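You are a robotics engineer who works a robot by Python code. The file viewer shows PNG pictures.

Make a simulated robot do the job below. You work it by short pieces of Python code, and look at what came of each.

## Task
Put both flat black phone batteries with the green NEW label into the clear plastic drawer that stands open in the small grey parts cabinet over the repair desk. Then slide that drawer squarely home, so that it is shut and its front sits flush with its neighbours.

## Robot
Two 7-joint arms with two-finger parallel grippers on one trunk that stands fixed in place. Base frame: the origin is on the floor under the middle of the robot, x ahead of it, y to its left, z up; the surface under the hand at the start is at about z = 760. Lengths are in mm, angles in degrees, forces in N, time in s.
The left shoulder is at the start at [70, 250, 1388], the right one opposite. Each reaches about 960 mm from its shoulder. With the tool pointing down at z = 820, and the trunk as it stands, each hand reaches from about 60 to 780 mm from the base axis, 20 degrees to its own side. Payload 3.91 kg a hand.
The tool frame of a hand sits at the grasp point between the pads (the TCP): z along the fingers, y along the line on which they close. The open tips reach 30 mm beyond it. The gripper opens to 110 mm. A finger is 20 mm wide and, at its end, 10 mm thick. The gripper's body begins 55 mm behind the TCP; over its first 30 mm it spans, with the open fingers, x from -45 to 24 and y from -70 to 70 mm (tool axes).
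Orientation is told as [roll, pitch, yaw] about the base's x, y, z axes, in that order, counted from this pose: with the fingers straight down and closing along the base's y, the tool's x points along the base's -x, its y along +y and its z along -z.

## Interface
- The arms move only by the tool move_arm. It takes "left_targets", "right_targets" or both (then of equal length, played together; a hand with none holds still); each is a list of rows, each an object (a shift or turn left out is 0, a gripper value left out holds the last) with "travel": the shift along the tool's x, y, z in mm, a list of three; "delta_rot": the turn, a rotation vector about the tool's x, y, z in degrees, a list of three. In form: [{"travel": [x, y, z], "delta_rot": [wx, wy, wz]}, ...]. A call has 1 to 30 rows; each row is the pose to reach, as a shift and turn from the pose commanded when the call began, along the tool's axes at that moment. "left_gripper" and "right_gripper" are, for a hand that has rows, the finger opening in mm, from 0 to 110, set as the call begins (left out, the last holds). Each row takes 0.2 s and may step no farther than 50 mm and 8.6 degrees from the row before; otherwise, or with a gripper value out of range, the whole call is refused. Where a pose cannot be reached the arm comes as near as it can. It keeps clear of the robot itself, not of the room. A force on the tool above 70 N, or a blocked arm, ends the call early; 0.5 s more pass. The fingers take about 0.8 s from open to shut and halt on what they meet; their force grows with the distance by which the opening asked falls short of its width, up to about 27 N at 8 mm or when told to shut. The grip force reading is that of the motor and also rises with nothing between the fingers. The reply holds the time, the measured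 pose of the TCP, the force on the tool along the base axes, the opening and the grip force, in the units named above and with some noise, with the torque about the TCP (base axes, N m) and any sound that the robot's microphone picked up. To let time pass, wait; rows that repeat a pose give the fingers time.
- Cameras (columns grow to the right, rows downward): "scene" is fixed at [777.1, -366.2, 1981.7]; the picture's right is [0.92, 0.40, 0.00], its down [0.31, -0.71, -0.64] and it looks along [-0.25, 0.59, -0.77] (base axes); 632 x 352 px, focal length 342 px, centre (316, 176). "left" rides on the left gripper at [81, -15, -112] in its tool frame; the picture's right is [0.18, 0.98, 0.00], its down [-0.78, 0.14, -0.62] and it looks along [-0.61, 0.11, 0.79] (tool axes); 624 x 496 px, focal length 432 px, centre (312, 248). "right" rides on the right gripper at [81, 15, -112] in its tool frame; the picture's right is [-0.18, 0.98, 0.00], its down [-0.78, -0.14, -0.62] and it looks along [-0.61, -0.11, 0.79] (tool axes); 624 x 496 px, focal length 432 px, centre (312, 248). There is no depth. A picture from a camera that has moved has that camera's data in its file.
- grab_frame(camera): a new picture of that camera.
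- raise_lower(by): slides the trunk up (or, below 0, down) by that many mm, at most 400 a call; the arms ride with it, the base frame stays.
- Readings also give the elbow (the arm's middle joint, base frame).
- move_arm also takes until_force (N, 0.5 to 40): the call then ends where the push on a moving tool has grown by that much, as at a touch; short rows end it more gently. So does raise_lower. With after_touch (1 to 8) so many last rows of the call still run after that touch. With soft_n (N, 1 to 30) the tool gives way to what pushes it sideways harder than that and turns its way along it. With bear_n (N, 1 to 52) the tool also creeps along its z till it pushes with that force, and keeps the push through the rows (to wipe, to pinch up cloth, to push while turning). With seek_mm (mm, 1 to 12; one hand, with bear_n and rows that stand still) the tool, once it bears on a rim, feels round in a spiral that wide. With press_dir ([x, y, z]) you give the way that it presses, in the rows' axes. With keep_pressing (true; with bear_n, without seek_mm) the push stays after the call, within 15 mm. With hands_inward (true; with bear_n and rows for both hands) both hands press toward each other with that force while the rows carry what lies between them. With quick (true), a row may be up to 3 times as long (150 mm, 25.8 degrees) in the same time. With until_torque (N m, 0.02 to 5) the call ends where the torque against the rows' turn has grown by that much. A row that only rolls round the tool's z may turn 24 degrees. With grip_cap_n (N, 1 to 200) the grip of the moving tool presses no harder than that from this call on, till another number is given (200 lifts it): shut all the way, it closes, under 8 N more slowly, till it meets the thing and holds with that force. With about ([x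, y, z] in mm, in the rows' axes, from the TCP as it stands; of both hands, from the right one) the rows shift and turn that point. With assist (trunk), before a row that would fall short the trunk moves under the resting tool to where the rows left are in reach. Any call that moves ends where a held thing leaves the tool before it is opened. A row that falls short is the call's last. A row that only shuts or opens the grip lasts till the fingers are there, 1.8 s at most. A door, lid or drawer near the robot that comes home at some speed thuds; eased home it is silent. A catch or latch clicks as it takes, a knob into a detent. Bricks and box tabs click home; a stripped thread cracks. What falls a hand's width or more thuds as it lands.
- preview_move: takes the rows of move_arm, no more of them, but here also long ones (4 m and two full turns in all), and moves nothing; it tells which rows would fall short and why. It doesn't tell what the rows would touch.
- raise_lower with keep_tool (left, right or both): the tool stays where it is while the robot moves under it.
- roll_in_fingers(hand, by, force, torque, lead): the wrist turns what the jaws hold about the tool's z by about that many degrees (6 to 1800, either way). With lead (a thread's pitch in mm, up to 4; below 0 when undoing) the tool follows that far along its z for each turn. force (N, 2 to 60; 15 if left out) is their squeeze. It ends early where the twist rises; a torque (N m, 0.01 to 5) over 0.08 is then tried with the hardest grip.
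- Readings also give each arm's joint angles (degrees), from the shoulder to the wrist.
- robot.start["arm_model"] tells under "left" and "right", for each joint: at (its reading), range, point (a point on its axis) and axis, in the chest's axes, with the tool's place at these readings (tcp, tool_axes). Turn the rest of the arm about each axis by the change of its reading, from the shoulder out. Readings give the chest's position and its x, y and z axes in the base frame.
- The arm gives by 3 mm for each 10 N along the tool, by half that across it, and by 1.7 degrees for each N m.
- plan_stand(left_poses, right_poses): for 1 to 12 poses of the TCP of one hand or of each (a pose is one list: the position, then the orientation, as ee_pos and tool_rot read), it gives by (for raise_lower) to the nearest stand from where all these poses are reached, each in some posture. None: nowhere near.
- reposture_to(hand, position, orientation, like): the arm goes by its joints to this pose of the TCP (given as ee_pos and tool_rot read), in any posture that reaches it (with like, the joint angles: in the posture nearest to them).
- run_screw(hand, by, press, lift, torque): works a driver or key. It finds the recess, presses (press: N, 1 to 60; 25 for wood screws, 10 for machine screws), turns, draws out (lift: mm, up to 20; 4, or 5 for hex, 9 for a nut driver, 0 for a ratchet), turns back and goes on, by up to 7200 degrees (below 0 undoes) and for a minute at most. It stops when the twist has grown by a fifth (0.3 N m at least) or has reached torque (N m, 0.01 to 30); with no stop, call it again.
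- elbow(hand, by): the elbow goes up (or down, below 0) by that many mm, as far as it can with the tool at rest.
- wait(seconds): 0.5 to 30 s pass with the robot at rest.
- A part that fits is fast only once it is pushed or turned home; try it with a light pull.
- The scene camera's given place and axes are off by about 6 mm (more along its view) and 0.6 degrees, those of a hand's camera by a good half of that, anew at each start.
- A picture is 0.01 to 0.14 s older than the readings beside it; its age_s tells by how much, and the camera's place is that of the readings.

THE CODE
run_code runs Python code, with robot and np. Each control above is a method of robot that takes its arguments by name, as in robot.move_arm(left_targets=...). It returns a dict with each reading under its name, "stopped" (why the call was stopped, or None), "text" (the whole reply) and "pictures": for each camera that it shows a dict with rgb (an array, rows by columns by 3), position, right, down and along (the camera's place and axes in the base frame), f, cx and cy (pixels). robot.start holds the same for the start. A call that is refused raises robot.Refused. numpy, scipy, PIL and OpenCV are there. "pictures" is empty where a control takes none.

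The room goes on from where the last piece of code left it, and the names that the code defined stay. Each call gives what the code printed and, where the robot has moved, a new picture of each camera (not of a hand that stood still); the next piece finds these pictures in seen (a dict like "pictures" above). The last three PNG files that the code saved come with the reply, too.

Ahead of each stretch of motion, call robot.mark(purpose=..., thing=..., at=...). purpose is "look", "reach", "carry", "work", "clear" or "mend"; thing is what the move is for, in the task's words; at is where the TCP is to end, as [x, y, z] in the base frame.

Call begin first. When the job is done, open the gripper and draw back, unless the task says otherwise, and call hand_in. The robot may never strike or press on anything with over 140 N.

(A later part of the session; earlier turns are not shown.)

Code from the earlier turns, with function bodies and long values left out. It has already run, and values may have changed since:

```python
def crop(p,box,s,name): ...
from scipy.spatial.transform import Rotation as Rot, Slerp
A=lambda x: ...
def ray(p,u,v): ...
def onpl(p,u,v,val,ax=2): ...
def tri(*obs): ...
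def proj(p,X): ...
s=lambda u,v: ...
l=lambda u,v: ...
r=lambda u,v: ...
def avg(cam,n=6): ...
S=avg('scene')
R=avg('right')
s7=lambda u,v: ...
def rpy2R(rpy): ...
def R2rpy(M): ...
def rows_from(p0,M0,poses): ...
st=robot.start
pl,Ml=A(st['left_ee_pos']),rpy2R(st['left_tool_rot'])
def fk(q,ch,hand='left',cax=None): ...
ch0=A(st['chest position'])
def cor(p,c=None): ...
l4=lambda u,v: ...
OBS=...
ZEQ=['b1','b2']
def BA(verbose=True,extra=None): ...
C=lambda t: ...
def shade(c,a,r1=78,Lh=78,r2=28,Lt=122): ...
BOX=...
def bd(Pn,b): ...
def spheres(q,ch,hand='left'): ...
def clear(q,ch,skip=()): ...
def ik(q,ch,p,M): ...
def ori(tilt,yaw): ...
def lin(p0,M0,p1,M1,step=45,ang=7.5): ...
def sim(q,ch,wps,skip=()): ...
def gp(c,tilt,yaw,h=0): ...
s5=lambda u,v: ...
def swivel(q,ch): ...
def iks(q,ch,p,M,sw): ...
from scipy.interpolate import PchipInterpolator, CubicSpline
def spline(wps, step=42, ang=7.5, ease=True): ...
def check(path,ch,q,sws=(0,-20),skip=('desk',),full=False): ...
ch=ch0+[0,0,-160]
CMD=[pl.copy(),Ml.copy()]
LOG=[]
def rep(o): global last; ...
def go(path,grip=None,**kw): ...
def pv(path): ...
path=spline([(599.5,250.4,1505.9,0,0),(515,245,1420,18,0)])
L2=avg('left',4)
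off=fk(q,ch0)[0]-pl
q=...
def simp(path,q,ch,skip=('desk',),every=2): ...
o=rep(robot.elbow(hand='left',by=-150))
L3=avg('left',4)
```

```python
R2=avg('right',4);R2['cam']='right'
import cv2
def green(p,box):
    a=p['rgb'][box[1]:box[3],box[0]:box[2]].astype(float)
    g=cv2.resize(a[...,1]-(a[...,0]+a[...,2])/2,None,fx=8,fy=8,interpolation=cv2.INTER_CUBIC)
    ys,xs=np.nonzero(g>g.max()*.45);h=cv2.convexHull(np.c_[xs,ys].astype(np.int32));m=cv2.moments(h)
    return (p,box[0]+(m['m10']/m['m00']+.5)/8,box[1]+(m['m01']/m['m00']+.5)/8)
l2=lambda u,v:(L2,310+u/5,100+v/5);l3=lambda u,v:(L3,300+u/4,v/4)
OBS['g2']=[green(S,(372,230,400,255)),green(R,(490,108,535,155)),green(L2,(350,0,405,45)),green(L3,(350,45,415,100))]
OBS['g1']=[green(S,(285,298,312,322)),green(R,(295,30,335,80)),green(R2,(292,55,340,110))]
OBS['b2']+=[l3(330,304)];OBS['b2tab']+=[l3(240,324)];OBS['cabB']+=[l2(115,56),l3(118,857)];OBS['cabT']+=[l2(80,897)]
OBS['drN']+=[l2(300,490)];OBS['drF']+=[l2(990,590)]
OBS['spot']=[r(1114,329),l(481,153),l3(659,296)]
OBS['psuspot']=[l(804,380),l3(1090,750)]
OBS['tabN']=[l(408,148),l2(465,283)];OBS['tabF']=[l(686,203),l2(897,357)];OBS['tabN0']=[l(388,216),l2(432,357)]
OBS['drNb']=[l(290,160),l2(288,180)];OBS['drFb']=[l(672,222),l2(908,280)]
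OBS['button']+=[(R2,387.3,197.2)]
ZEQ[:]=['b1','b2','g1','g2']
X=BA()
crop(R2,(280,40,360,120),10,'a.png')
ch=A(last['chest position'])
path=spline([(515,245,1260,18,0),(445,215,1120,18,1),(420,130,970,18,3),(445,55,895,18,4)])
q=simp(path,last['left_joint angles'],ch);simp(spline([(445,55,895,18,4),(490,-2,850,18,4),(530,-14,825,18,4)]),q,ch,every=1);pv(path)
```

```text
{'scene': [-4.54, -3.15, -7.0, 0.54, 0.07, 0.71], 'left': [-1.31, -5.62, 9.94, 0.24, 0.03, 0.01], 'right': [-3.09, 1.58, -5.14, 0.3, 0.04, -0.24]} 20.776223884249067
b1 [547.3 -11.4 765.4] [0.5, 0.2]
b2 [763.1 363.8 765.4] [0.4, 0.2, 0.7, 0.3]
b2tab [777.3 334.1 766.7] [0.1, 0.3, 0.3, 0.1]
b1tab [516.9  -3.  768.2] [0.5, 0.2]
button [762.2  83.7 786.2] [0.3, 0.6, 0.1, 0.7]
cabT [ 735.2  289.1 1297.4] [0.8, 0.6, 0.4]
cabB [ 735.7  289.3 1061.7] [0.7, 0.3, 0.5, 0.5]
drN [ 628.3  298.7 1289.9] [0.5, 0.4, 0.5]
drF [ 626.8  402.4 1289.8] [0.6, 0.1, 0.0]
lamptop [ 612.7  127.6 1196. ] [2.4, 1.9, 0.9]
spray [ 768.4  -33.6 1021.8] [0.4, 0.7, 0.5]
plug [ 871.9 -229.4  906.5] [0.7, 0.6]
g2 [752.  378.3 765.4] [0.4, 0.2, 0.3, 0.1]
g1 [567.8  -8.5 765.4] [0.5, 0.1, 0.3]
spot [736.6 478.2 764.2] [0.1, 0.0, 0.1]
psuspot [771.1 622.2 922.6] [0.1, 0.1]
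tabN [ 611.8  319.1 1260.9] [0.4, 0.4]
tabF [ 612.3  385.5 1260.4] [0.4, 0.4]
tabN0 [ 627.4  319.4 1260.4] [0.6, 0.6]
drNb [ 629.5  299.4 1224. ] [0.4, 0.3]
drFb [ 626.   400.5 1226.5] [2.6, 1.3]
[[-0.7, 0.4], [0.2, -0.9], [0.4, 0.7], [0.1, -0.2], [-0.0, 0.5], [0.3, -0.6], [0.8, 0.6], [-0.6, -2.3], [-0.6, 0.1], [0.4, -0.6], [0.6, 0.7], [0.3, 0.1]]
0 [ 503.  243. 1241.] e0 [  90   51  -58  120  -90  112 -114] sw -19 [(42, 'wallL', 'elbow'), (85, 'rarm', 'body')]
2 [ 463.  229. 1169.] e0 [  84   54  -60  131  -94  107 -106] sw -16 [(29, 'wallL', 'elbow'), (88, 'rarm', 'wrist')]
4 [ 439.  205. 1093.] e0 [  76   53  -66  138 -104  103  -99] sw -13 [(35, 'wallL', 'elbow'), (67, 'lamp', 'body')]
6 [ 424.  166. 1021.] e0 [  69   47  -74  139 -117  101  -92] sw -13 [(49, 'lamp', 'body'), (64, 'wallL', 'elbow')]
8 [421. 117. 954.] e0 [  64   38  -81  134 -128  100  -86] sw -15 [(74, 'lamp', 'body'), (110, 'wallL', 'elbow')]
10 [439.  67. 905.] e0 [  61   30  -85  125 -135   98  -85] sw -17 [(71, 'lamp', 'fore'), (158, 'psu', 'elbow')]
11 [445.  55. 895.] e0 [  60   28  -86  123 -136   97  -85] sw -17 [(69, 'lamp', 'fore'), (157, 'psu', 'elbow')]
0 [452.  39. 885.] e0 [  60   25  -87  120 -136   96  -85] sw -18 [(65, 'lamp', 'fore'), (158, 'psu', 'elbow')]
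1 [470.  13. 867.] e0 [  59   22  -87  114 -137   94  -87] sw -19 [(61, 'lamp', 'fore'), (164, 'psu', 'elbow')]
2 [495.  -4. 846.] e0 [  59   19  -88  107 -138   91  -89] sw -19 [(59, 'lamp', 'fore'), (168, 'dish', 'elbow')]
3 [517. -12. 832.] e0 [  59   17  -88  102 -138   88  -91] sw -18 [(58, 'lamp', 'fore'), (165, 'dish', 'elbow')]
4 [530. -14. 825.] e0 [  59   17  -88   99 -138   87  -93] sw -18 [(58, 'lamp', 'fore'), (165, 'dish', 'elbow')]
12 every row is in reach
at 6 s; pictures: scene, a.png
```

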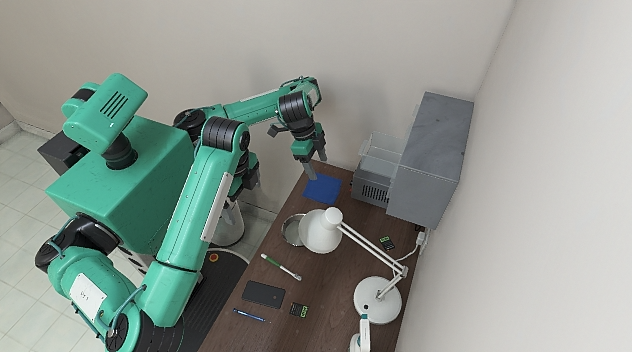

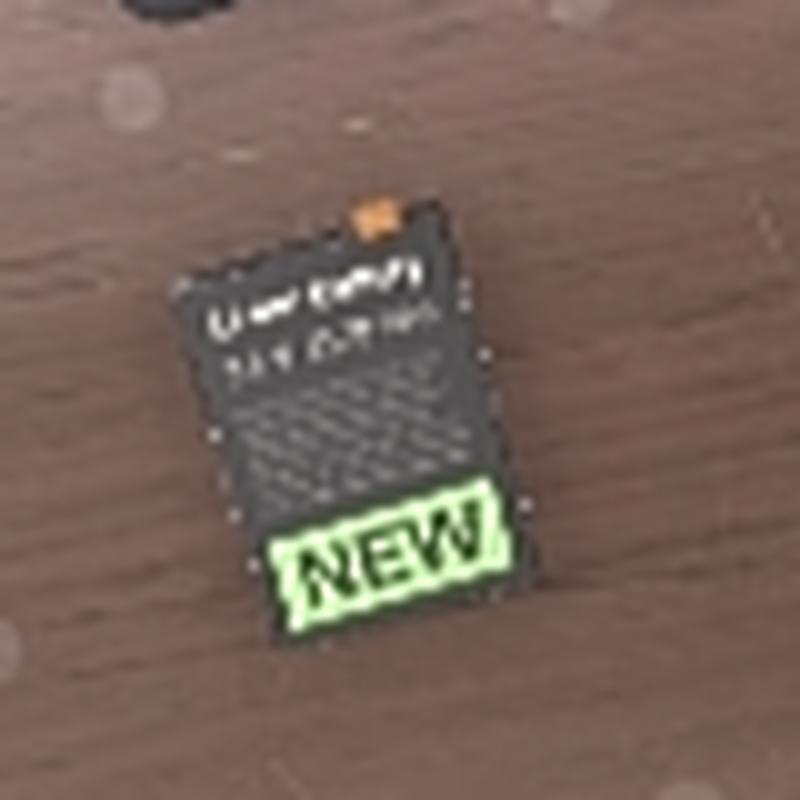

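```python
path=spline([(515,245,1260,18,0),(445,215,1120,18,1),(420,130,970,17,3),(445,50,890,15,5)])
o=go(path,64)
L4=avg('left',4);L4['cam']='left'
```

```text
t 9.7 stop None pos [443.8, 51.1, 891.5] rot [0.1, -15.1, 4.9] F [-0.2, 0.4, -0.8] w 64.1 0.0
   q [68.7, 27.3, -93.9, 122.1, -128.3, 91.6, -79.4] elb [408.0, 417.8, 1091.9] sw -9 chest [5.3000e+00 7.0000e-01 1.2282e+03] [(54, 'lamp', 'fore'), (161, 'drawer', 'elbow')]
at 10 s; pictures: scene, left
```

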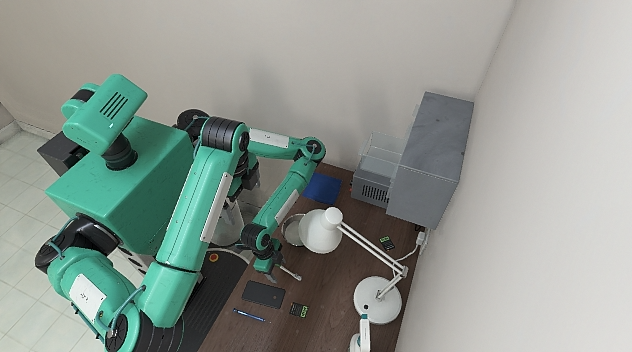

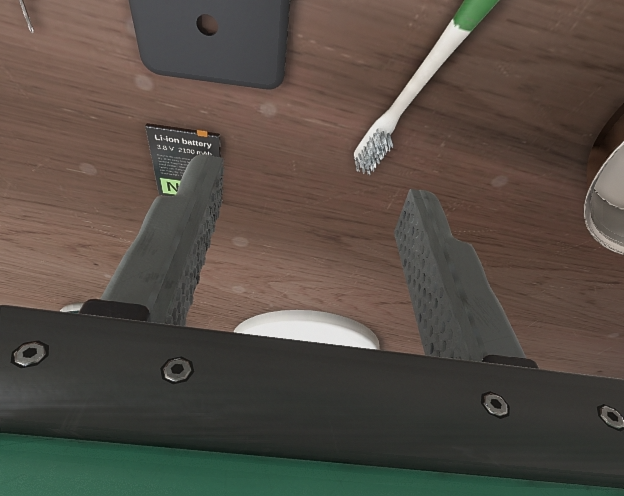

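```python
crop(L4,(70,60,300,260),5,'a.png');crop(R2,(230,10,400,140),7,'b.png')
q=simp(spline([(445,50,890,15,5),(490,0,845,14,5),(535,-12,815,13,5),(541,-12,791,13,5)]),last['left_joint angles'],ch,every=1)
check(spline([(445,50,890,15,5),(490,0,845,14,5),(535,-12,815,13,5),(541,-12,791,13,5)]),ch,last['left_joint angles'],(-5,0))
```

```text
0 [453.  36. 880.] e0 [  68   25  -94  118 -129   90  -80] sw -9 [(47, 'lamp', 'fore'), (161, 'drawer', 'elbow')]
1 [471.  13. 861.] e0 [  67   21  -95  112 -129   88  -82] sw -10 [(40, 'lamp', 'fore'), (162, 'drawer', 'elbow')]
2 [495.  -2. 841.] e0 [  66   19  -95  105 -129   85  -85] sw -10 [(36, 'lamp', 'fore'), (163, 'drawer', 'elbow')]
3 [525. -10. 826.] e0 [  66   17  -95   98 -128   82  -89] sw -10 [(32, 'lamp', 'fore'), (163, 'drawer', 'elbow')]
4 [539. -12. 805.] e0 [  65   16  -95   94 -128   80  -91] sw -9 [(41, 'lamp', 'fore'), (161, 'dish', 'body')]
5 [541. -12. 791.] e0 [  64   15  -96   92 -129   78  -92] sw -9 [(49, 'lamp', 'fore'), (156, 'dish', 'body')]
sw -5 n 6 err 0 [('lamp', (21, 'fore', 3)), ('drawer', (140, 'elbow', 1)), ('dish', (156, 'body', 5))]
sw 0 n 6 err 0 [('lamp', (8, 'fore', 3)), ('drawer', (120, 'elbow', 1))]
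at 10 s; pictures: a.png, b.png
```

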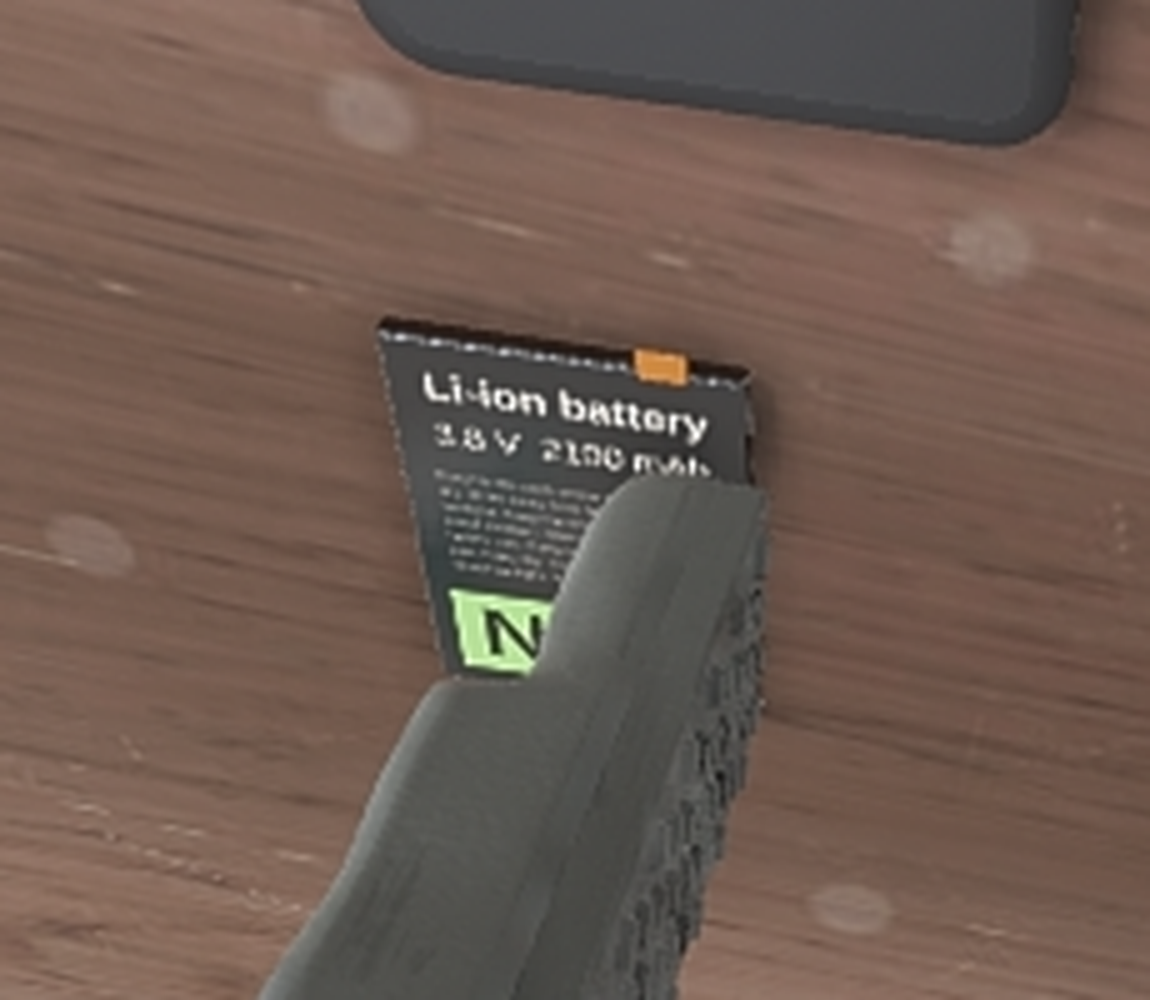

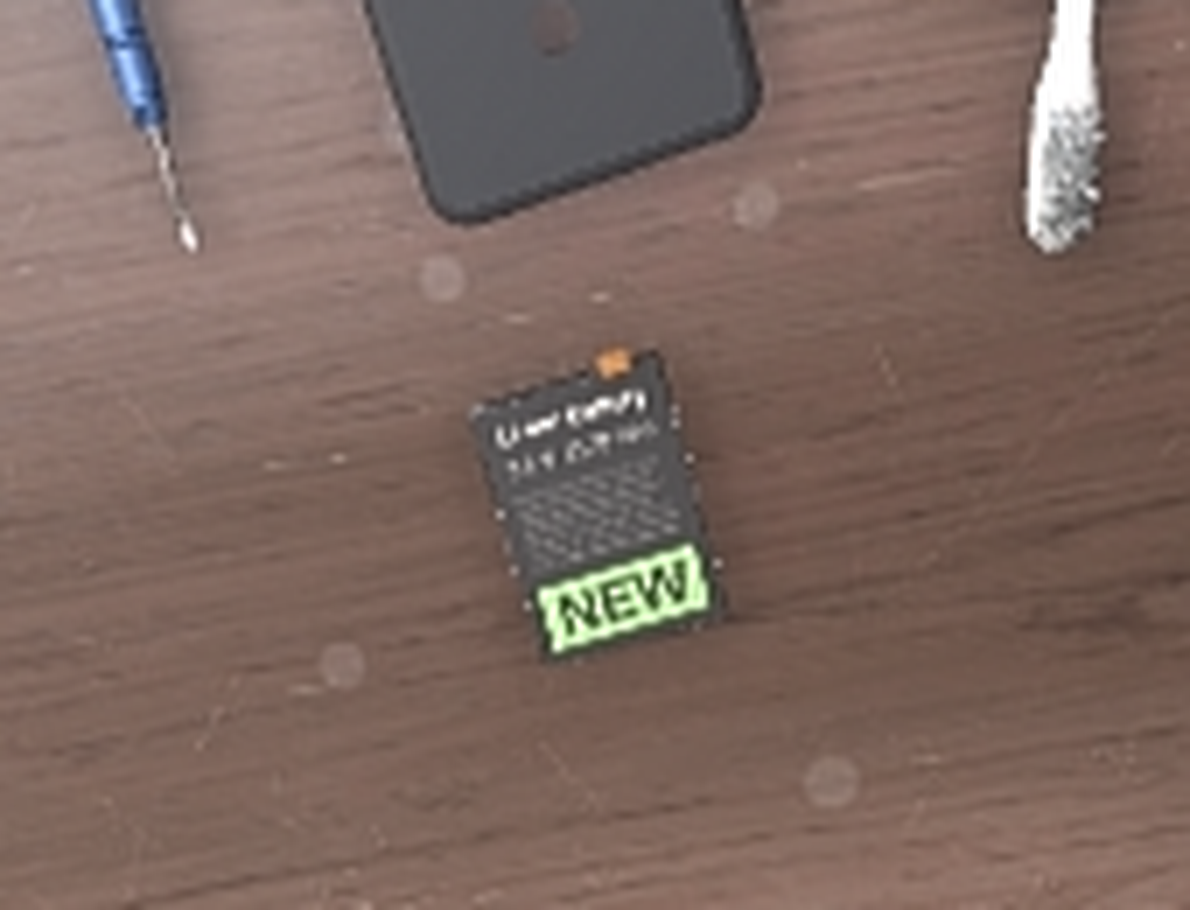

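```python
l4=lambda u,v:(L4,70+u/5,60+v/5);r2=lambda u,v:(R2,230+u/7,10+v/7)
OBS['sA']=[l4(370,113),r2(443,279),r(289,83)];OBS['sB']=[l4(990,249),r2(756,204),r(401,55)];OBS['sC']=[l4(90,545),r2(343,666),r(251,227)];OBS['sD']=[l4(850,909),r2(831,782),r(430,270)]
OBS['b1tab']+=[l4(661,367),r2(614,362)]
OBS['c1']=[l4(378,333),r2(472,410)];OBS['c2']=[l4(745,383),r2(662,353)]
X=BA()
zt=X['c1'][2]/2+X['c2'][2]/2
print([onpl(*C(l4(*q)),zt).round(1) for q in[(378,333),(745,383),(446,678)]],[onpl(*C(r2(*q)),zt).round(1) for q in[(472,410),(662,353),(727,618),(543,667)]])
print('thick',onpl(*C(l4(384,316)),X['c1'][0],0))
```

```text
{'scene': [-4.19, -4.61, -8.05, 0.42, 0.06, 0.62], 'left': [-1.16, -5.73, 9.99, 0.2, -0.0, -0.04], 'right': [-3.05, 1.44, -5.28, 0.23, 0.0, -0.31]} 23.160769566361523
b1 [548.3 -12.4 764.1] [0.6, 0.2]
b2 [764.3 363.6 764.1] [0.4, 0.1, 0.8, 0.4]
b2tab [778.4 333.8 765.6] [0.1, 0.3, 0.3, 0.2]
b1tab [518.3  -3.3 762.9] [0.6, 0.5, 0.0, 0.4]
button [763.3  83.  785.3] [0.3, 0.6, 0.2, 0.8]
cabT [ 735.3  289.1 1297.4] [0.8, 0.6, 0.4]
cabB [ 736.2  289.2 1061.6] [0.6, 0.3, 0.4, 0.4]
drN [ 628.5  298.7 1289.9] [0.6, 0.5, 0.6]
drF [ 626.9  402.3 1289.7] [0.6, 0.2, 0.0]
lamptop [ 613.1  127.4 1195.8] [2.4, 2.0, 0.9]
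spray [ 769.3  -34.2 1021.4] [0.5, 0.7, 0.5]
plug [ 873.  -230.3  906.3] [0.8, 0.6]
g2 [753.2 378.1 764.1] [0.4, 0.3, 0.3, 0.0]
g1 [568.9  -9.5 764.1] [0.5, 0.2, 0.4]
spot [737.5 478.  763.2] [0.2, 0.1, 0.2]
psuspot [771.4 621.9 922.5] [0.2, 0.1]
tabN [ 612.   319.1 1260.8] [0.5, 0.4]
tabF [ 612.5  385.4 1260.3] [0.5, 0.4]
tabN0 [ 627.6  319.4 1260.4] [0.7, 0.6]
drNb [ 629.7  299.3 1223.9] [0.3, 0.3]
drFb [ 626.2  400.3 1226.4] [2.6, 1.3]
sA [496.3 -36.7 759. ] [0.1, 0.2, 0.4]
sB [492.6  31.5 760.6] [0.2, 0.6, 0.2]
sC [575.3 -76.9 757.7] [0.1, 0.1, 0.6]
sD [622.3  31.8 758. ] [0.2, 0.6, 0.3]
c1 [522.5 -35.6 763.5] [0.1, 0.2]
c2 [518.1   6.6 762.4] [0.2, 0.8]
[[-0.5, 0.5], [0.4, -0.8], [0.5, 0.6], [0.2, -0.4], [-0.2, 0.5], [0.2, -0.6], [0.5, 0.9], [-0.9, -2.0], [-0.5, 0.1], [0.4, -0.6], [0.6, 0.8], [0.3, 0.2]]
[array([523. , -35.8, 763. ]), array([517.6,   6.6, 763. ]), array([581.2, -29.1, 763. ])] [array([522.8, -35.5, 763. ]), array([518.2,   7.9, 763. ]), array([578. ,  13.7, 763. ]), array([581.9, -30.2, 763. ])]
thick [522.54557358 -35.84432248 760.36511117]
at 10 s; pictures: none, as the robot has not moved
```

```python
robot.mark(purpose='reach',thing='phone battery with the green NEW label, by the phone',at=[546,-12,791])
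o=go(spline([(445,50,890,15,5),(490,2,838,14,6),(535,-11.5,808,12,6.3),(546,-11.8,797,12,6.3)]))
L5=avg('left',2);L5['cam']='left'
```

```text
t 11.3 stop None pos [544.4, -11.6, 797.0] rot [0.1, -12.1, 6.3] F [-0.2, 0.1, 0.4] w 64.1 0.1
   q [64.8, 15.6, -95.3, 92.5, -127.6, 79.4, -90.9] elb [423.9, 337.6, 1058.9] sw -9 chest [5.7000e+00 2.0000e-01 1.2282e+03] [(39, 'lamp', 'fore'), (161, 'dish', 'body')]
at 11 s; pictures: scene, left
```

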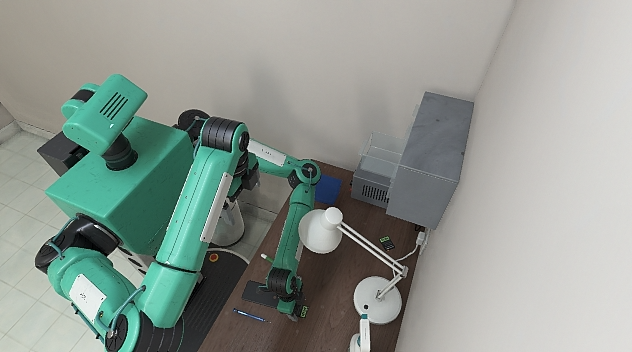

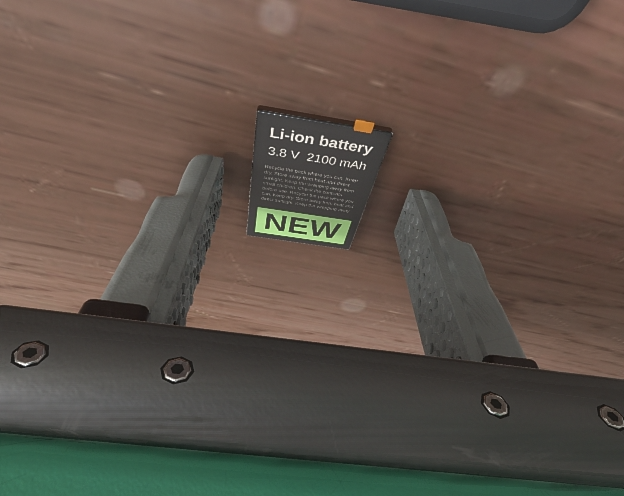

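```python
print([onpl(cor(L5),*q,763.5).round(1) for q in[(256,110),(394,131),(351,249),(246,236)]], onpl(cor(L5),259,105,onpl(cor(L5),256,110,763.5)[0],0))
M=ori(12,6.3)
o=go([([547,-11.6,z],M) for z in(794,792.5,791.5,790.5,789.5,788.5,787.5)],until_force=2.0)
```

```text
[array([523.5, -36.3, 763.5]), array([517.7,   6. , 763.5]), array([574.9,  13.1, 763.5]), array([580.9, -29.4, 763.5])] [523.54268171 -35.70139226 760.47558916]
time: 13.0
left_ee_pos: [546.5, -11.5, 791.7]
left_tool_rot: [0.1, -12.2, 6.3]
left_contact_force: [-0.4, 0.6, 0.5]
left_moment: [0.02, -0.01, 0.04]
left_grip_width: 64.1
left_gripper_force: 0.0
left_joint angles: [64.5, 15.5, -95.5, 91.9, -128.0, 78.7, -91.2]
left_elbow: [422.5, 339.5, 1054.1]
right_ee_pos: [424.9, 7.2, 1345.9]
right_tool_rot: [0.0, 0.1, 0.1]
right_contact_force: [0.5, 0.2, 0.7]
right_moment: [-0.01, 0.0, 0.02]
right_grip_width: 110.0
right_gripper_force: 0.1
right_joint angles: [111.2, 13.7, -65.2, 98.8, -62.8, 114.3, -84.4]
right_elbow: [432.3, -329.1, 1377.8]
left joints allow a turn about the tool's z of: [90.0, -290.0]
trunk travel left (down, up): [-662.0, 278.0]
chest position: [5.6, 0.3, 1228.2]
chest axes: [[1.0, 0.0, -0.0041], [0.0, 1.0, 0.0], [0.0041, 0.0, 1.0]]
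stopped in row 6 (left hand): the force on the tool changed by as much as was asked; the commanded pose now lies on the row's line, as far along as the tool got
t 13.0 stop stopped in row 6 (left hand): the force on the tool changed by as much as was asked; the commanded pose now lies on the row's line, as far along as the tool got pos [546.5, -11.5, 791.7] rot [0.1, -12.2, 6.3] F [-0.4, 0.6, 0.5] w 64.1 0.0
   q [64.5, 15.5, -95.5, 91.9, -128.0, 78.7, -91.2] elb [422.5, 339.5, 1054.1] sw -9 chest [5.6000e+00 3.0000e-01 1.2282e+03] [(42, 'lamp', 'fore'), (159, 'dish', 'body')]
at 13 s; pictures: scene, left
```

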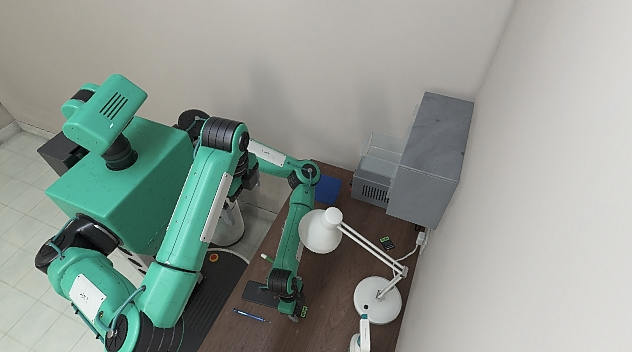

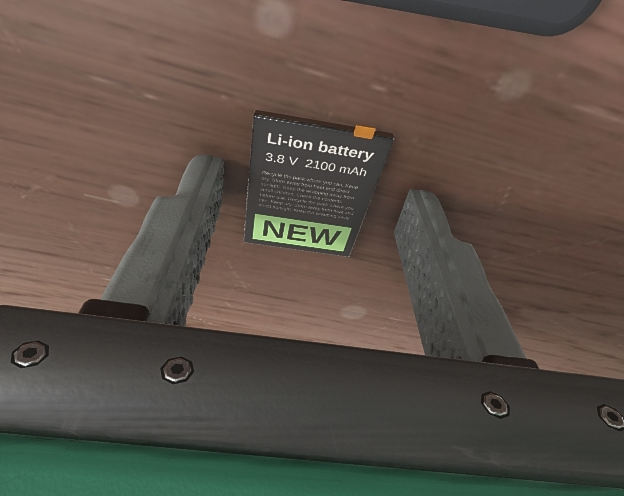

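```python
CMD[:]=[A([547,-11.6,791.7]),M]
o=go([(CMD[0],M)],0,grip_cap_n=15)
```

```text
t 14.5 stop None pos [546.2, -11.4, 792.0] rot [0.0, -11.9, 6.3] F [0.2, 0.0, 0.4] w 42.9 16.4
   q [64.5, 15.5, -95.4, 91.8, -127.6, 78.8, -91.3] elb [420.0, 337.8, 1055.4] sw -9 chest [5.6000e+00 4.0000e-01 1.2282e+03] [(42, 'lamp', 'fore'), (159, 'dish', 'body')]
at 14 s; pictures: scene, left
```

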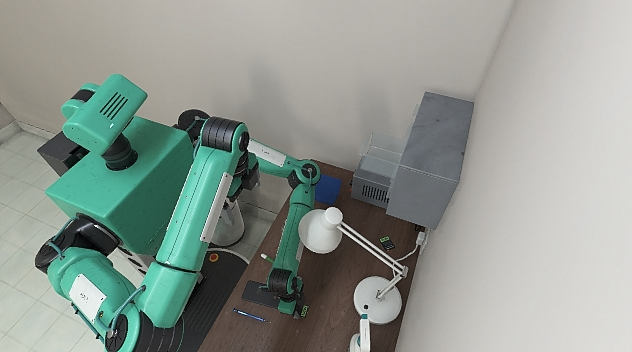

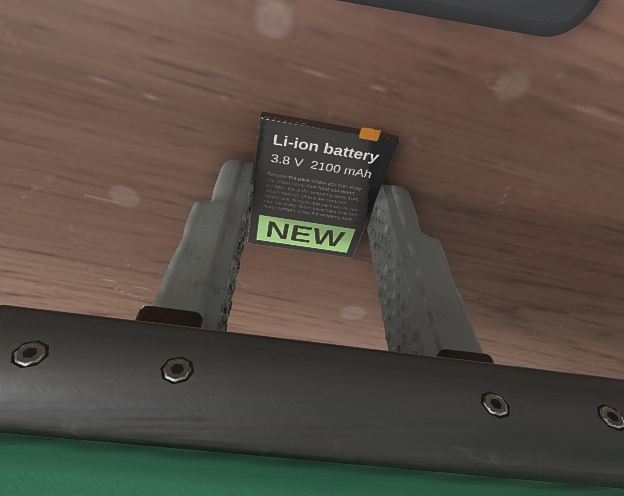

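```python
BOX['drawer']=([611,297,1220],[735,404,1290]);BOX['cab']=([734,287,1060],[895,644,1299]);BOX['psu'][1][2]=923
path=spline([(547,-11.6,791.7,12,6.3),(540,-11,808,12.5,6.3),(490,2,842,14,6),(440,50,890,15,5),(412,130,970,17,3),(440,212,1120,19,1),(520,258,1280,19,0),(590,320,1362,16,0),(650,346,1362,13,0),(676,350.5,1338,12,0)],step=42)
simp(path,last['left_joint angles'],ch,every=1);pv(path)
```

```text
0 [537. -11. 811.] e0 [  65   16  -95   94 -128   80  -90] sw -9 [(36, 'lamp', 'fore'), (164, 'dish', 'body')]
1 [504.  -3. 833.] e0 [  66   18  -95  103 -129   84  -85] sw -9 [(36, 'lamp', 'fore'), (164, 'drawer', 'elbow')]
2 [474.  11. 855.] e0 [  67   21  -95  111 -129   87  -82] sw -9 [(41, 'lamp', 'fore'), (162, 'drawer', 'elbow')]
3 [450.  35. 876.] e0 [  68   25  -95  118 -129   90  -80] sw -9 [(50, 'lamp', 'fore'), (161, 'drawer', 'elbow')]
4 [434.  62. 901.] e0 [  69   29  -94  124 -128   91  -79] sw -8 [(61, 'lamp', 'fore'), (161, 'drawer', 'elbow')]
5 [421.  90. 927.] e0 [  71   34  -93  130 -126   93  -79] sw -7 [(76, 'lamp', 'fore'), (136, 'wallL', 'elbow')]
6 [413. 118. 955.] e0 [  74   39  -92  135 -124   94  -81] sw -6 [(78, 'lamp', 'body'), (107, 'wallL', 'elbow')]
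7 [413. 142. 987.] e0 [  77   43  -89  138 -119   94  -83] sw -5 [(63, 'lamp', 'body'), (82, 'wallL', 'elbow')]
8 [ 417.  164. 1021.] e0 [  80   47  -86  140 -114   94  -87] sw -5 [(55, 'lamp', 'body'), (60, 'wallL', 'elbow')]
9 [ 424.  183. 1055.] e0 [  84   51  -82  140 -109   95  -91] sw -5 [(42, 'wallL', 'elbow'), (61, 'lamp', 'body')]
10 [ 432.  200. 1091.] e0 [  88   54  -79  139 -103   95  -95] sw -5 [(29, 'wallL', 'elbow'), (72, 'lamp', 'body')]
11 [ 442.  215. 1127.] e0 [  91   56  -76  137  -97   97 -100] sw -6 [(20, 'wallL', 'elbow'), (80, 'rarm', 'wrist')]
12 [ 455.  225. 1163.] e0 [  95   57  -73  133  -93   99 -104] sw -8 [(18, 'wallL', 'elbow'), (84, 'rarm', 'wrist')]
13 [ 472.  234. 1199.] e0 [  98   56  -72  129  -89  101 -108] sw -9 [(20, 'wallL', 'elbow'), (80, 'rarm', 'body')]
14 [ 491.  242. 1233.] e0 [ 100   55  -70  123  -87  103 -112] sw -11 [(25, 'wallL', 'elbow'), (81, 'rarm', 'body')]
15 [ 511.  252. 1267.] e0 [ 103   54  -69  117  -86  106 -117] sw -12 [(30, 'wallL', 'elbow'), (94, 'drawer', 'body')]
16 [ 531.  267. 1298.] e0 [ 105   53  -69  111  -85  108 -121] sw -14 [(35, 'wallL', 'elbow'), (95, 'drawer', 'body')]
17 [ 549.  285. 1329.] e0 [ 107   51  -68  104  -85  111 -127] sw -16 [(40, 'wallL', 'elbow'), (106, 'drawer', 'body')]
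18 [ 571.  306. 1355.] e0 [ 109   50  -68   96  -86  113 -132] sw -18 [(48, 'wallL', 'elbow'), (116, 'drawer', 'body')]
19 [ 604.  328. 1362.] e0 [ 109   48  -69   88  -88  114 -139] sw -19 [(57, 'wallL', 'elbow'), (113, 'drawer', 'body')]
20 [ 641.  343. 1362.] e0 [ 109   45  -71   79  -90  114 -146] sw -19 [(73, 'wallL', 'elbow'), (111, 'drawer', 'body')]
21 [ 666.  349. 1351.] e0 [ 109   43  -72   73  -92  113 -149] sw -18 [(84, 'wallL', 'elbow'), (101, 'drawer', 'body')]
22 [ 676.  350. 1338.] e0 [ 107   42  -73   72  -92  111 -150] sw -17 [(86, 'wallL', 'elbow'), (88, 'drawer', 'body')]
23 every row is in reach
at 14 s; pictures: scene
```

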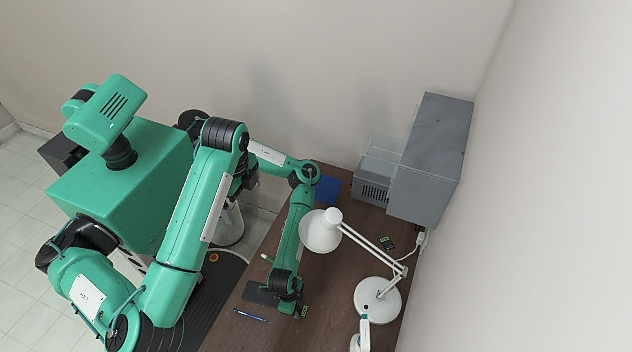

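```python
path=spline([(547,-11.6,791.7,12,6.3),(541,-11,808,12.5,6.3),(490,2,842,14,6),(440,50,890,15,5),(412,125,970,17,3),(436,202,1120,19,1),(520,248,1280,19,0),(590,316,1362,16,0),(650,346,1362,13,0),(676,350.5,1338,12,0)],step=38)
robot.mark(purpose='carry',thing='phone battery, into the open clear drawer',at=[676,350,1258])
o=go(path)
L6=avg('left',4);L6['cam']='left';S6=avg('scene',3);S6['cam']='scene'
crop(L6,(130,20,520,370),3,'a.png')
```

```text
t 20.5 stop None pos [673.9, 350.7, 1338.9] rot [-0.1, -12.1, 0.2] F [0.1, 1.0, -0.4] w 42.9 15.7
   q [118.1, 44.0, -89.7, 73.4, -82.2, 103.9, -149.5] elb [335.4, 513.3, 1370.4] sw -5 chest [   5.7    1.6 1227.8] [(78, 'wallL', 'elbow'), (95, 'drawer', 'body')]
at 21 s; pictures: scene, left, a.png
```

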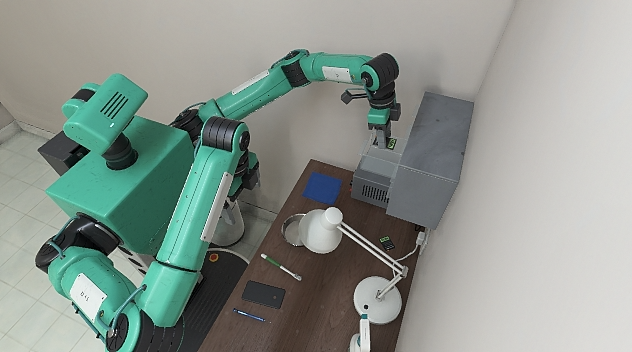

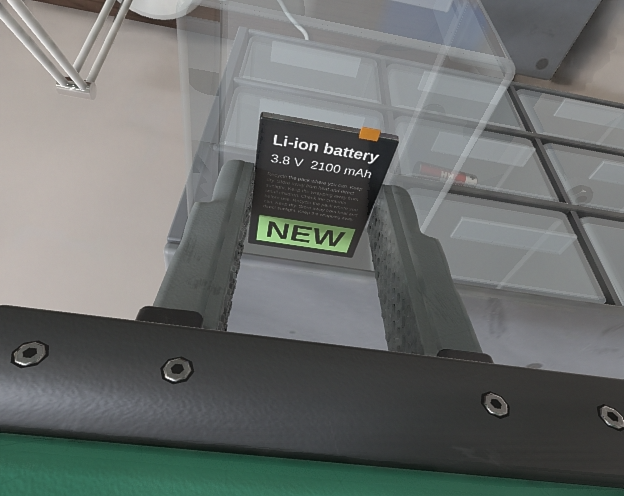

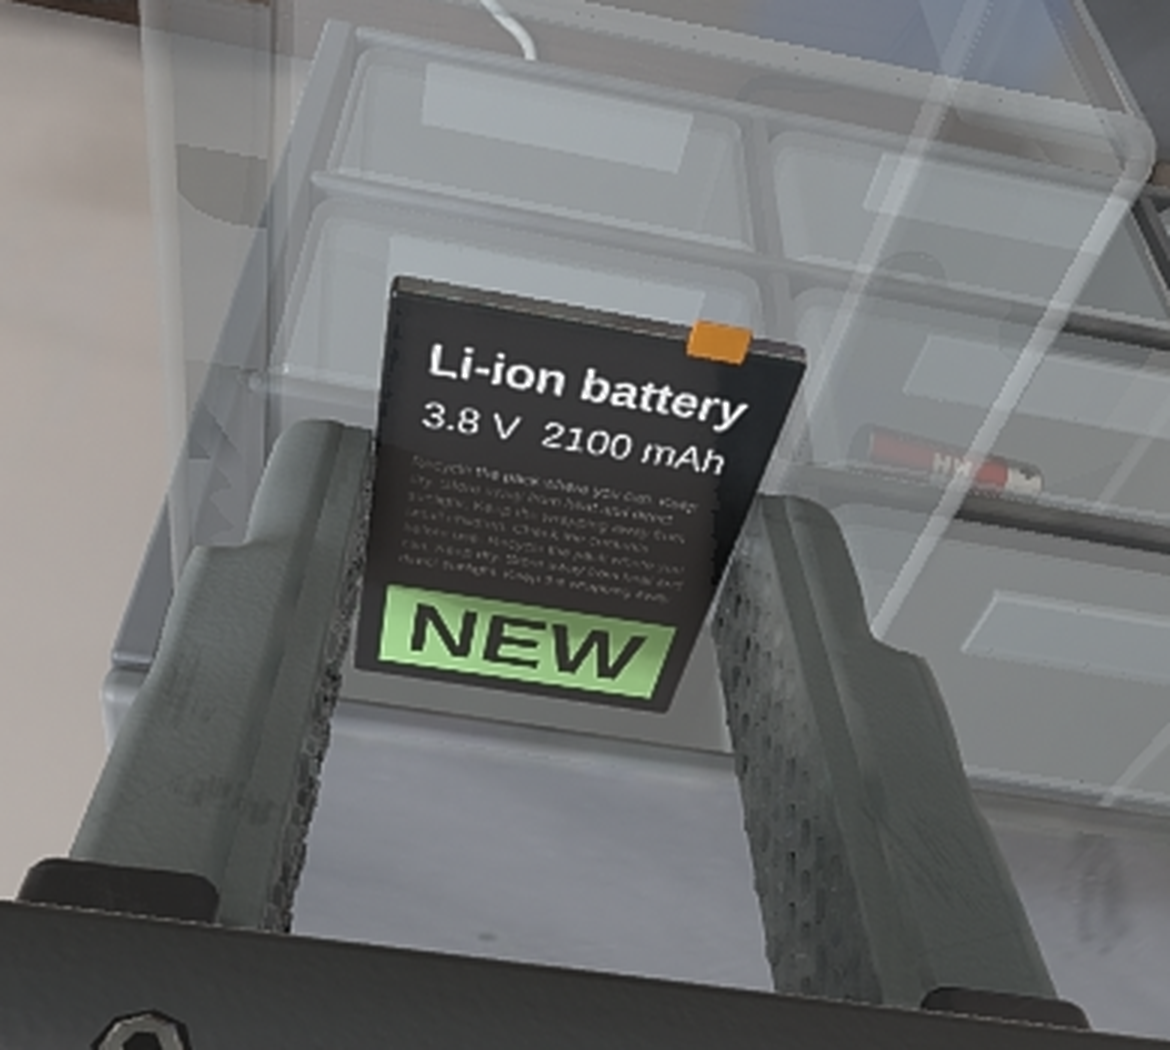

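```python
l6=lambda u,v:(L6,130+u/3,20+v/3)
OBS['drF']+=[l6(1170,122)];OBS['cabB']+=[l6(328,20)];OBS['cabT']+=[l6(100,690)];OBS['psuspot']+=[(L6,542,64)]
OBS['topspot']=[l6(488,937),l(367,875),l2(349,1091)]
X=BA(False);print({k:X[k].round(1) for k in('drF','drN','cabB','cabT','topspot','drNb','tabN','tabF','tabN0')})
def line3(a,b):
    # a,b: two obs each of one straight edge in two pictures
    pl_=[]
    for e in(a,b):
        o,d1=ray(*C(e[0]));_,d2=ray(*C(e[1]));n=np.cross(d1,d2);n/=np.linalg.norm(n);pl_.append((n,n@o))
    return pl_
def atx(pl_,val,ax=0):
    e=np.eye(3)[ax];return np.linalg.solve(A([pl_[0][0],pl_[1][0],e]),[pl_[0][1],pl_[1][1],val]).round(1)
print('far rim',[onpl(*C(l6(*q)),1290).round(1) for q in[(1120,200),(880,625)]],'near rim',[onpl(*C(l6(*q)),1290).round(1) for q in[(160,100),(180,530)]],'front rim',[onpl(*C(l6(*q)),1290).round(1) for q in[(600,22),(1080,120)]])
print('far floor edge',[onpl(*C(l6(*q)),401,1).round(1) for q in[(975,20),(830,320)]],[onpl(*C(l(*q)),401,1).round(1) for q in[(635,320),(500,680)]],[onpl(*C(l2(*q)),401,1).round(1) for q in[(870,330),(725,530)]])
print('near floor edge',[onpl(*C(l6(*q)),299,1).round(1) for q in[(275,30),(268,330)]],[onpl(*C(l2(*q)),298.5,1).round(1) for q in[(283,200),(195,430)]])
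print('scene',[onpl(*C(s7(*q)),401,1).round(1) for q in[(220,466),(425,521),(240,360),(460,414)]])
```

```text
{'drF': array([ 628.3,  403.1, 1289.3]), 'drN': array([ 629. ,  298.8, 1290. ]), 'cabB': array([ 737.7,  289.3, 1061.5]), 'cabT': array([ 736.7,  289.4, 1297.3]), 'topspot': array([ 795.8,  357.4, 1298.5]), 'drNb': array([ 630.4,  299.4, 1224. ]), 'tabN': array([ 612.6,  319.2, 1260.9]), 'tabF': array([ 613.2,  385.6, 1260.5]), 'tabN0': array([ 628.2,  319.5, 1260.5])}
far rim [array([ 636.9,  402.2, 1290. ]), array([ 705.1,  401.9, 1290. ])] near rim [array([ 645.9,  301.3, 1290. ]), array([ 707.6,  300.9, 1290. ])] front rim [array([ 629.6,  344.2, 1290. ]), array([ 629.7,  393.9, 1290. ])]
far floor edge [array([ 645. ,  401. , 1227.5]), array([ 702.5,  401. , 1217.6])] [array([ 655.2,  401. , 1222.1]), array([ 769. ,  401. , 1231.3])] [array([ 638. ,  401. , 1227.2]), array([ 692.3,  401. , 1226. ])]
near floor edge [array([ 675.7,  299. , 1205.9]), array([ 732.1,  299. , 1208.5])] [array([ 631.1,  298.5, 1228.2]), array([ 689.1,  298.5, 1225. ])]
scene [array([ 633.4,  401. , 1226.8]), array([ 726.8,  401. , 1228.7]), array([ 634.3,  401. , 1291.3]), array([ 729.4,  401. , 1294.4])]
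at 21 s; pictures: none, as the robot has not moved
```

```python
M=ori(12,0)
robot.mark(purpose='carry',thing='phone battery, into the open clear drawer',at=[682,351.3,1260])
o=go([([678,351,1322],M),([680,351.3,1298],M),([681.5,351.3,1278],M),([682,351.3,1266],M)])
o=go([([682,351.3,z],M) for z in(1263,1261,1259.5)],until_force=2.0)
```

```text
t 21.7 stop None pos [680.0, 352.2, 1267.1] rot [-0.1, -12.1, 0.3] F [0.2, -0.1, -0.5] w 42.9 15.5
   q [113.4, 47.4, -92.0, 79.8, -83.8, 97.3, -147.2] elb [332.6, 529.7, 1342.0] sw -2 chest [   4.1    2.3 1226.3] [(23, 'drawer', 'body'), (47, 'cab', 'body')]
t 22.7 stop None pos [680.0, 351.0, 1260.6] rot [-0.1, -12.1, 0.2] F [0.7, -0.9, 0.4] w 42.9 16.2
   q [112.8, 47.6, -92.0, 80.4, -84.1, 96.8, -146.9] elb [330.6, 535.7, 1335.6] sw -2 chest [   4.2    2.4 1226.3] [(16, 'drawer', 'body'), (42, 'cab', 'body')]
at 23 s; pictures: scene, left
```

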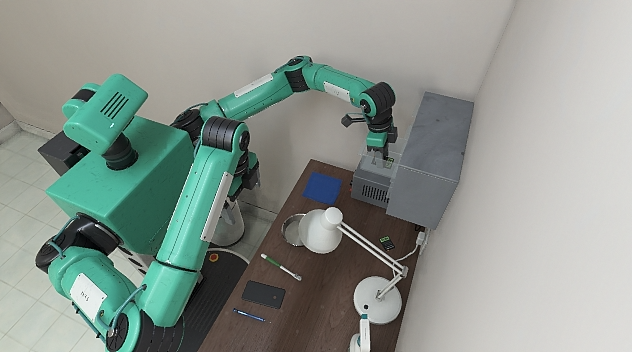

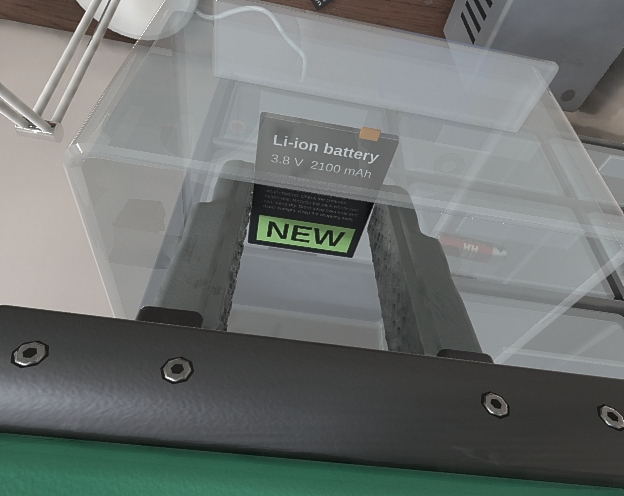

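```python
L7=avg('left',3);L7['cam']='left'
c2=[onpl(*C(l3(*q)),764.3) for q in[(376,224),(429,316),(287,386),(229,304)]];print(np.round(c2,1),np.mean(c2,0),np.degrees(np.arctan2(*((c2[0]+c2[1]-c2[2]-c2[3])[1::-1]))))
def ori2(lx,ly,yaw):return Rot.from_rotvec([lx,ly,0],degrees=True).as_matrix()@rpy2R([0,0,yaw])
def lean(tilt,yaw):y=np.radians(yaw);return (tilt*np.sin(y),-tilt*np.cos(y),yaw)
def spl(wps,step=42,ang=7.8):
    W=A(wps);ln=lambda V:np.r_[0,np.cumsum(np.maximum(np.linalg.norm(np.diff(V[:,:3],axis=0),axis=1)/step,np.linalg.norm(np.diff(V[:,3:],axis=0),axis=1)/ang))]
    t=ln(W);f=PchipInterpolator(t,W);tt=np.linspace(0,t[-1],600);u=ln(f(tt))
    n=max(3,int(np.ceil(u[-1]+1.3)));w=np.ones(n);w[0]=.55;w[-1]=.4;w[-2]=.75
    return [(v[:3],ori2(*v[3:])) for v in f(np.interp(np.cumsum(w)/w.sum()*u[-1],u,tt))]
_sph=spheres
def spheres(q,ch,hand='left'):
    o=_sph(q,ch,hand);p,M,_,_=fk(q,ch,hand)
    if hand=='left':o+=[(p+M@A((0,y,z)),13,'finger') for y in(-36,36) for z in(-30,-5,20)]+[(p+M@A((x,y,28)),10,'bat') for x in(-25,25) for y in(-15,15)]
    return o
lb=lean(-15,136)
path=spl([(682,351.3,1259.5,0,-12,0),(679,351.3,1325,0,-12,0),(645,342,1358,0,-14,4),(580,305,1345,0,-17,12),(515,255,1270,0,-18,20),(475,238,1130,0,-18,28),(475,240,990,0,-18,40),(530,265,880,-2,-17,68),(640,320,842,-6,-14,104),(738,362,822,*lb)],step=45,ang=8.1)
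q=simp(path,last['left_joint angles'],ch,every=1);check(path[3:],ch,last['left_joint angles'],(0,10,-10));pv(path)
```

```text
[[733.  370.8 764.3]
 [763.6 401.3 764.3]
 [803.2 359.2 764.3]
 [773.9 328.6 764.3]] [768.44334634 364.97002735 764.3       ] 133.72452578501336
0 [ 682.  351. 1284.] e0 [ 114   46  -92   77  -83   98 -149] sw -3 [(-41, 'drawer', 'bat'), (12, 'cab', 'bat')]
1 [ 678.  351. 1328.] e0 [ 117   44  -91   73  -82  102 -150] sw -4 [(-4, 'drawer', 'bat'), (16, 'cab', 'bat')]
2 [ 649.  343. 1357.] e0 [ 120   46  -90   78  -81  104 -143] sw -5 [(24, 'drawer', 'bat'), (55, 'cab', 'bat')]
3 [ 609.  324. 1353.] e0 [ 121   49  -89   88  -80  103 -131] sw -5 [(24, 'drawer', 'bat'), (51, 'wallL', 'elbow')]
4 [ 574.  301. 1342.] e0 [ 122   52  -88   98  -79  102 -120] sw -5 [(22, 'drawer', 'bat'), (40, 'wallL', 'elbow')]
5 [ 545.  278. 1317.] e0 [ 121   53  -88  106  -78  100 -110] sw -3 [(28, 'drawer', 'bat'), (32, 'wallL', 'elbow')]
6 [ 523.  260. 1284.] e0 [ 120   55  -89  113  -79   97 -102] sw -1 [(27, 'wallL', 'elbow'), (53, 'drawer', 'bat')]
7 [ 504.  250. 1246.] e0 [118  56 -90 119 -81  94 -95] sw 0 [(20, 'wallL', 'elbow'), (75, 'drawer', 'bat')]
8 [ 488.  243. 1205.] e0 [115  58 -92 125 -84  91 -89] sw 2 [(14, 'wallL', 'elbow'), (60, 'lamp', 'finger')]
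9 [ 478.  239. 1162.] e0 [112  59 -95 129 -89  88 -83] sw 3 [(10, 'wallL', 'elbow'), (36, 'lamp', 'finger')]
10 [ 475.  238. 1118.] e0 [108  59 -98 132 -95  84 -78] sw 4 [(8, 'wallL', 'elbow'), (21, 'lamp', 'finger')]
11 [ 475.  238. 1074.] e0 [ 104   59 -101  133 -101   81  -74] sw 6 [(7, 'wallL', 'elbow'), (29, 'lamp', 'body')]
12 [ 475.  239. 1030.] e0 [  99   59 -104  133 -108   78  -68] sw 7 [(8, 'wallL', 'elbow'), (13, 'lamp', 'body')]
13 [475. 240. 986.] e0 [  94   59 -107  132 -115   74  -62] sw 8 [(9, 'wallL', 'elbow'), (23, 'lamp', 'body')]
14 [485. 245. 944.] e0 [  89   58 -108  129 -120   71  -55] sw 9 [(11, 'wallL', 'elbow'), (47, 'lamp', 'body')]
15 [502. 252. 912.] e0 [  85   58 -108  124 -122   67  -49] sw 10 [(14, 'wallL', 'elbow'), (57, 'lamp', 'wrist')]
16 [521. 261. 888.] e0 [  82   57 -108  119 -122   63  -44] sw 10 [(16, 'wallL', 'elbow'), (55, 'lamp', 'wrist')]
17 [540. 270. 874.] e0 [  80   56 -107  115 -121   61  -40] sw 11 [(18, 'wallL', 'elbow'), (45, 'dish', 'finger')]
18 [563. 281. 863.] e0 [  79   56 -105  109 -118   59  -37] sw 11 [(21, 'wallL', 'elbow'), (49, 'dish', 'finger')]
19 [588. 294. 855.] e0 [  78   55 -104  104 -114   57  -35] sw 11 [(25, 'wallL', 'elbow'), (64, 'dish', 'finger')]
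20 [613. 307. 849.] e0 [  77   54 -103   98 -110   55  -33] sw 11 [(31, 'wallL', 'elbow'), (82, 'lamp', 'cam')]
21 [638. 319. 842.] e0 [  76   52 -101   91 -106   54  -32] sw 10 [(38, 'wallL', 'elbow'), (95, 'cab', 'wrist')]
22 [662. 330. 836.] e0 [  75   50 -100   85 -101   54  -30] sw 10 [(47, 'wallL', 'elbow'), (72, 'cab', 'wrist')]
23 [686. 341. 831.] e0 [ 74  48 -98  78 -96  54 -29] sw 10 [(49, 'cab', 'wrist'), (59, 'wallL', 'elbow')]
24 [710. 351. 826.] e0 [ 73  45 -96  70 -92  55 -28] sw 9 [(29, 'cab', 'wrist'), (51, 'knobs', 'wrist')]
25 [728. 358. 823.] e0 [ 73  42 -95  64 -88  56 -27] sw 8 [(17, 'cab', 'wrist'), (46, 'knobs', 'wrist')]
26 [738. 362. 822.] e0 [ 72  41 -94  60 -87  56 -27] sw 8 [(12, 'cab', 'wrist'), (45, 'knobs', 'wrist')]
sw 0 n 24 err 0 [('wallL', (5, 'elbow', 9)), ('cab', (12, 'wrist', 23)), ('lamp', (13, 'body', 9)), ('drawer', (22, 'bat', 1))]
sw 10 n 24 err 0 [('wallL', (10, 'elbow', 9)), ('cab', (12, 'wrist', 23)), ('lamp', (13, 'body', 9)), ('drawer', (22, 'bat', 1))]
sw -10 n 24 err 0 [('wallL', (10, 'elbow', 9)), ('cab', (12, 'wrist', 23)), ('lamp', (13, 'body', 9)), ('drawer', (22, 'bat', 1))]
27 every row is in reach
at 23 s; pictures: scene
```

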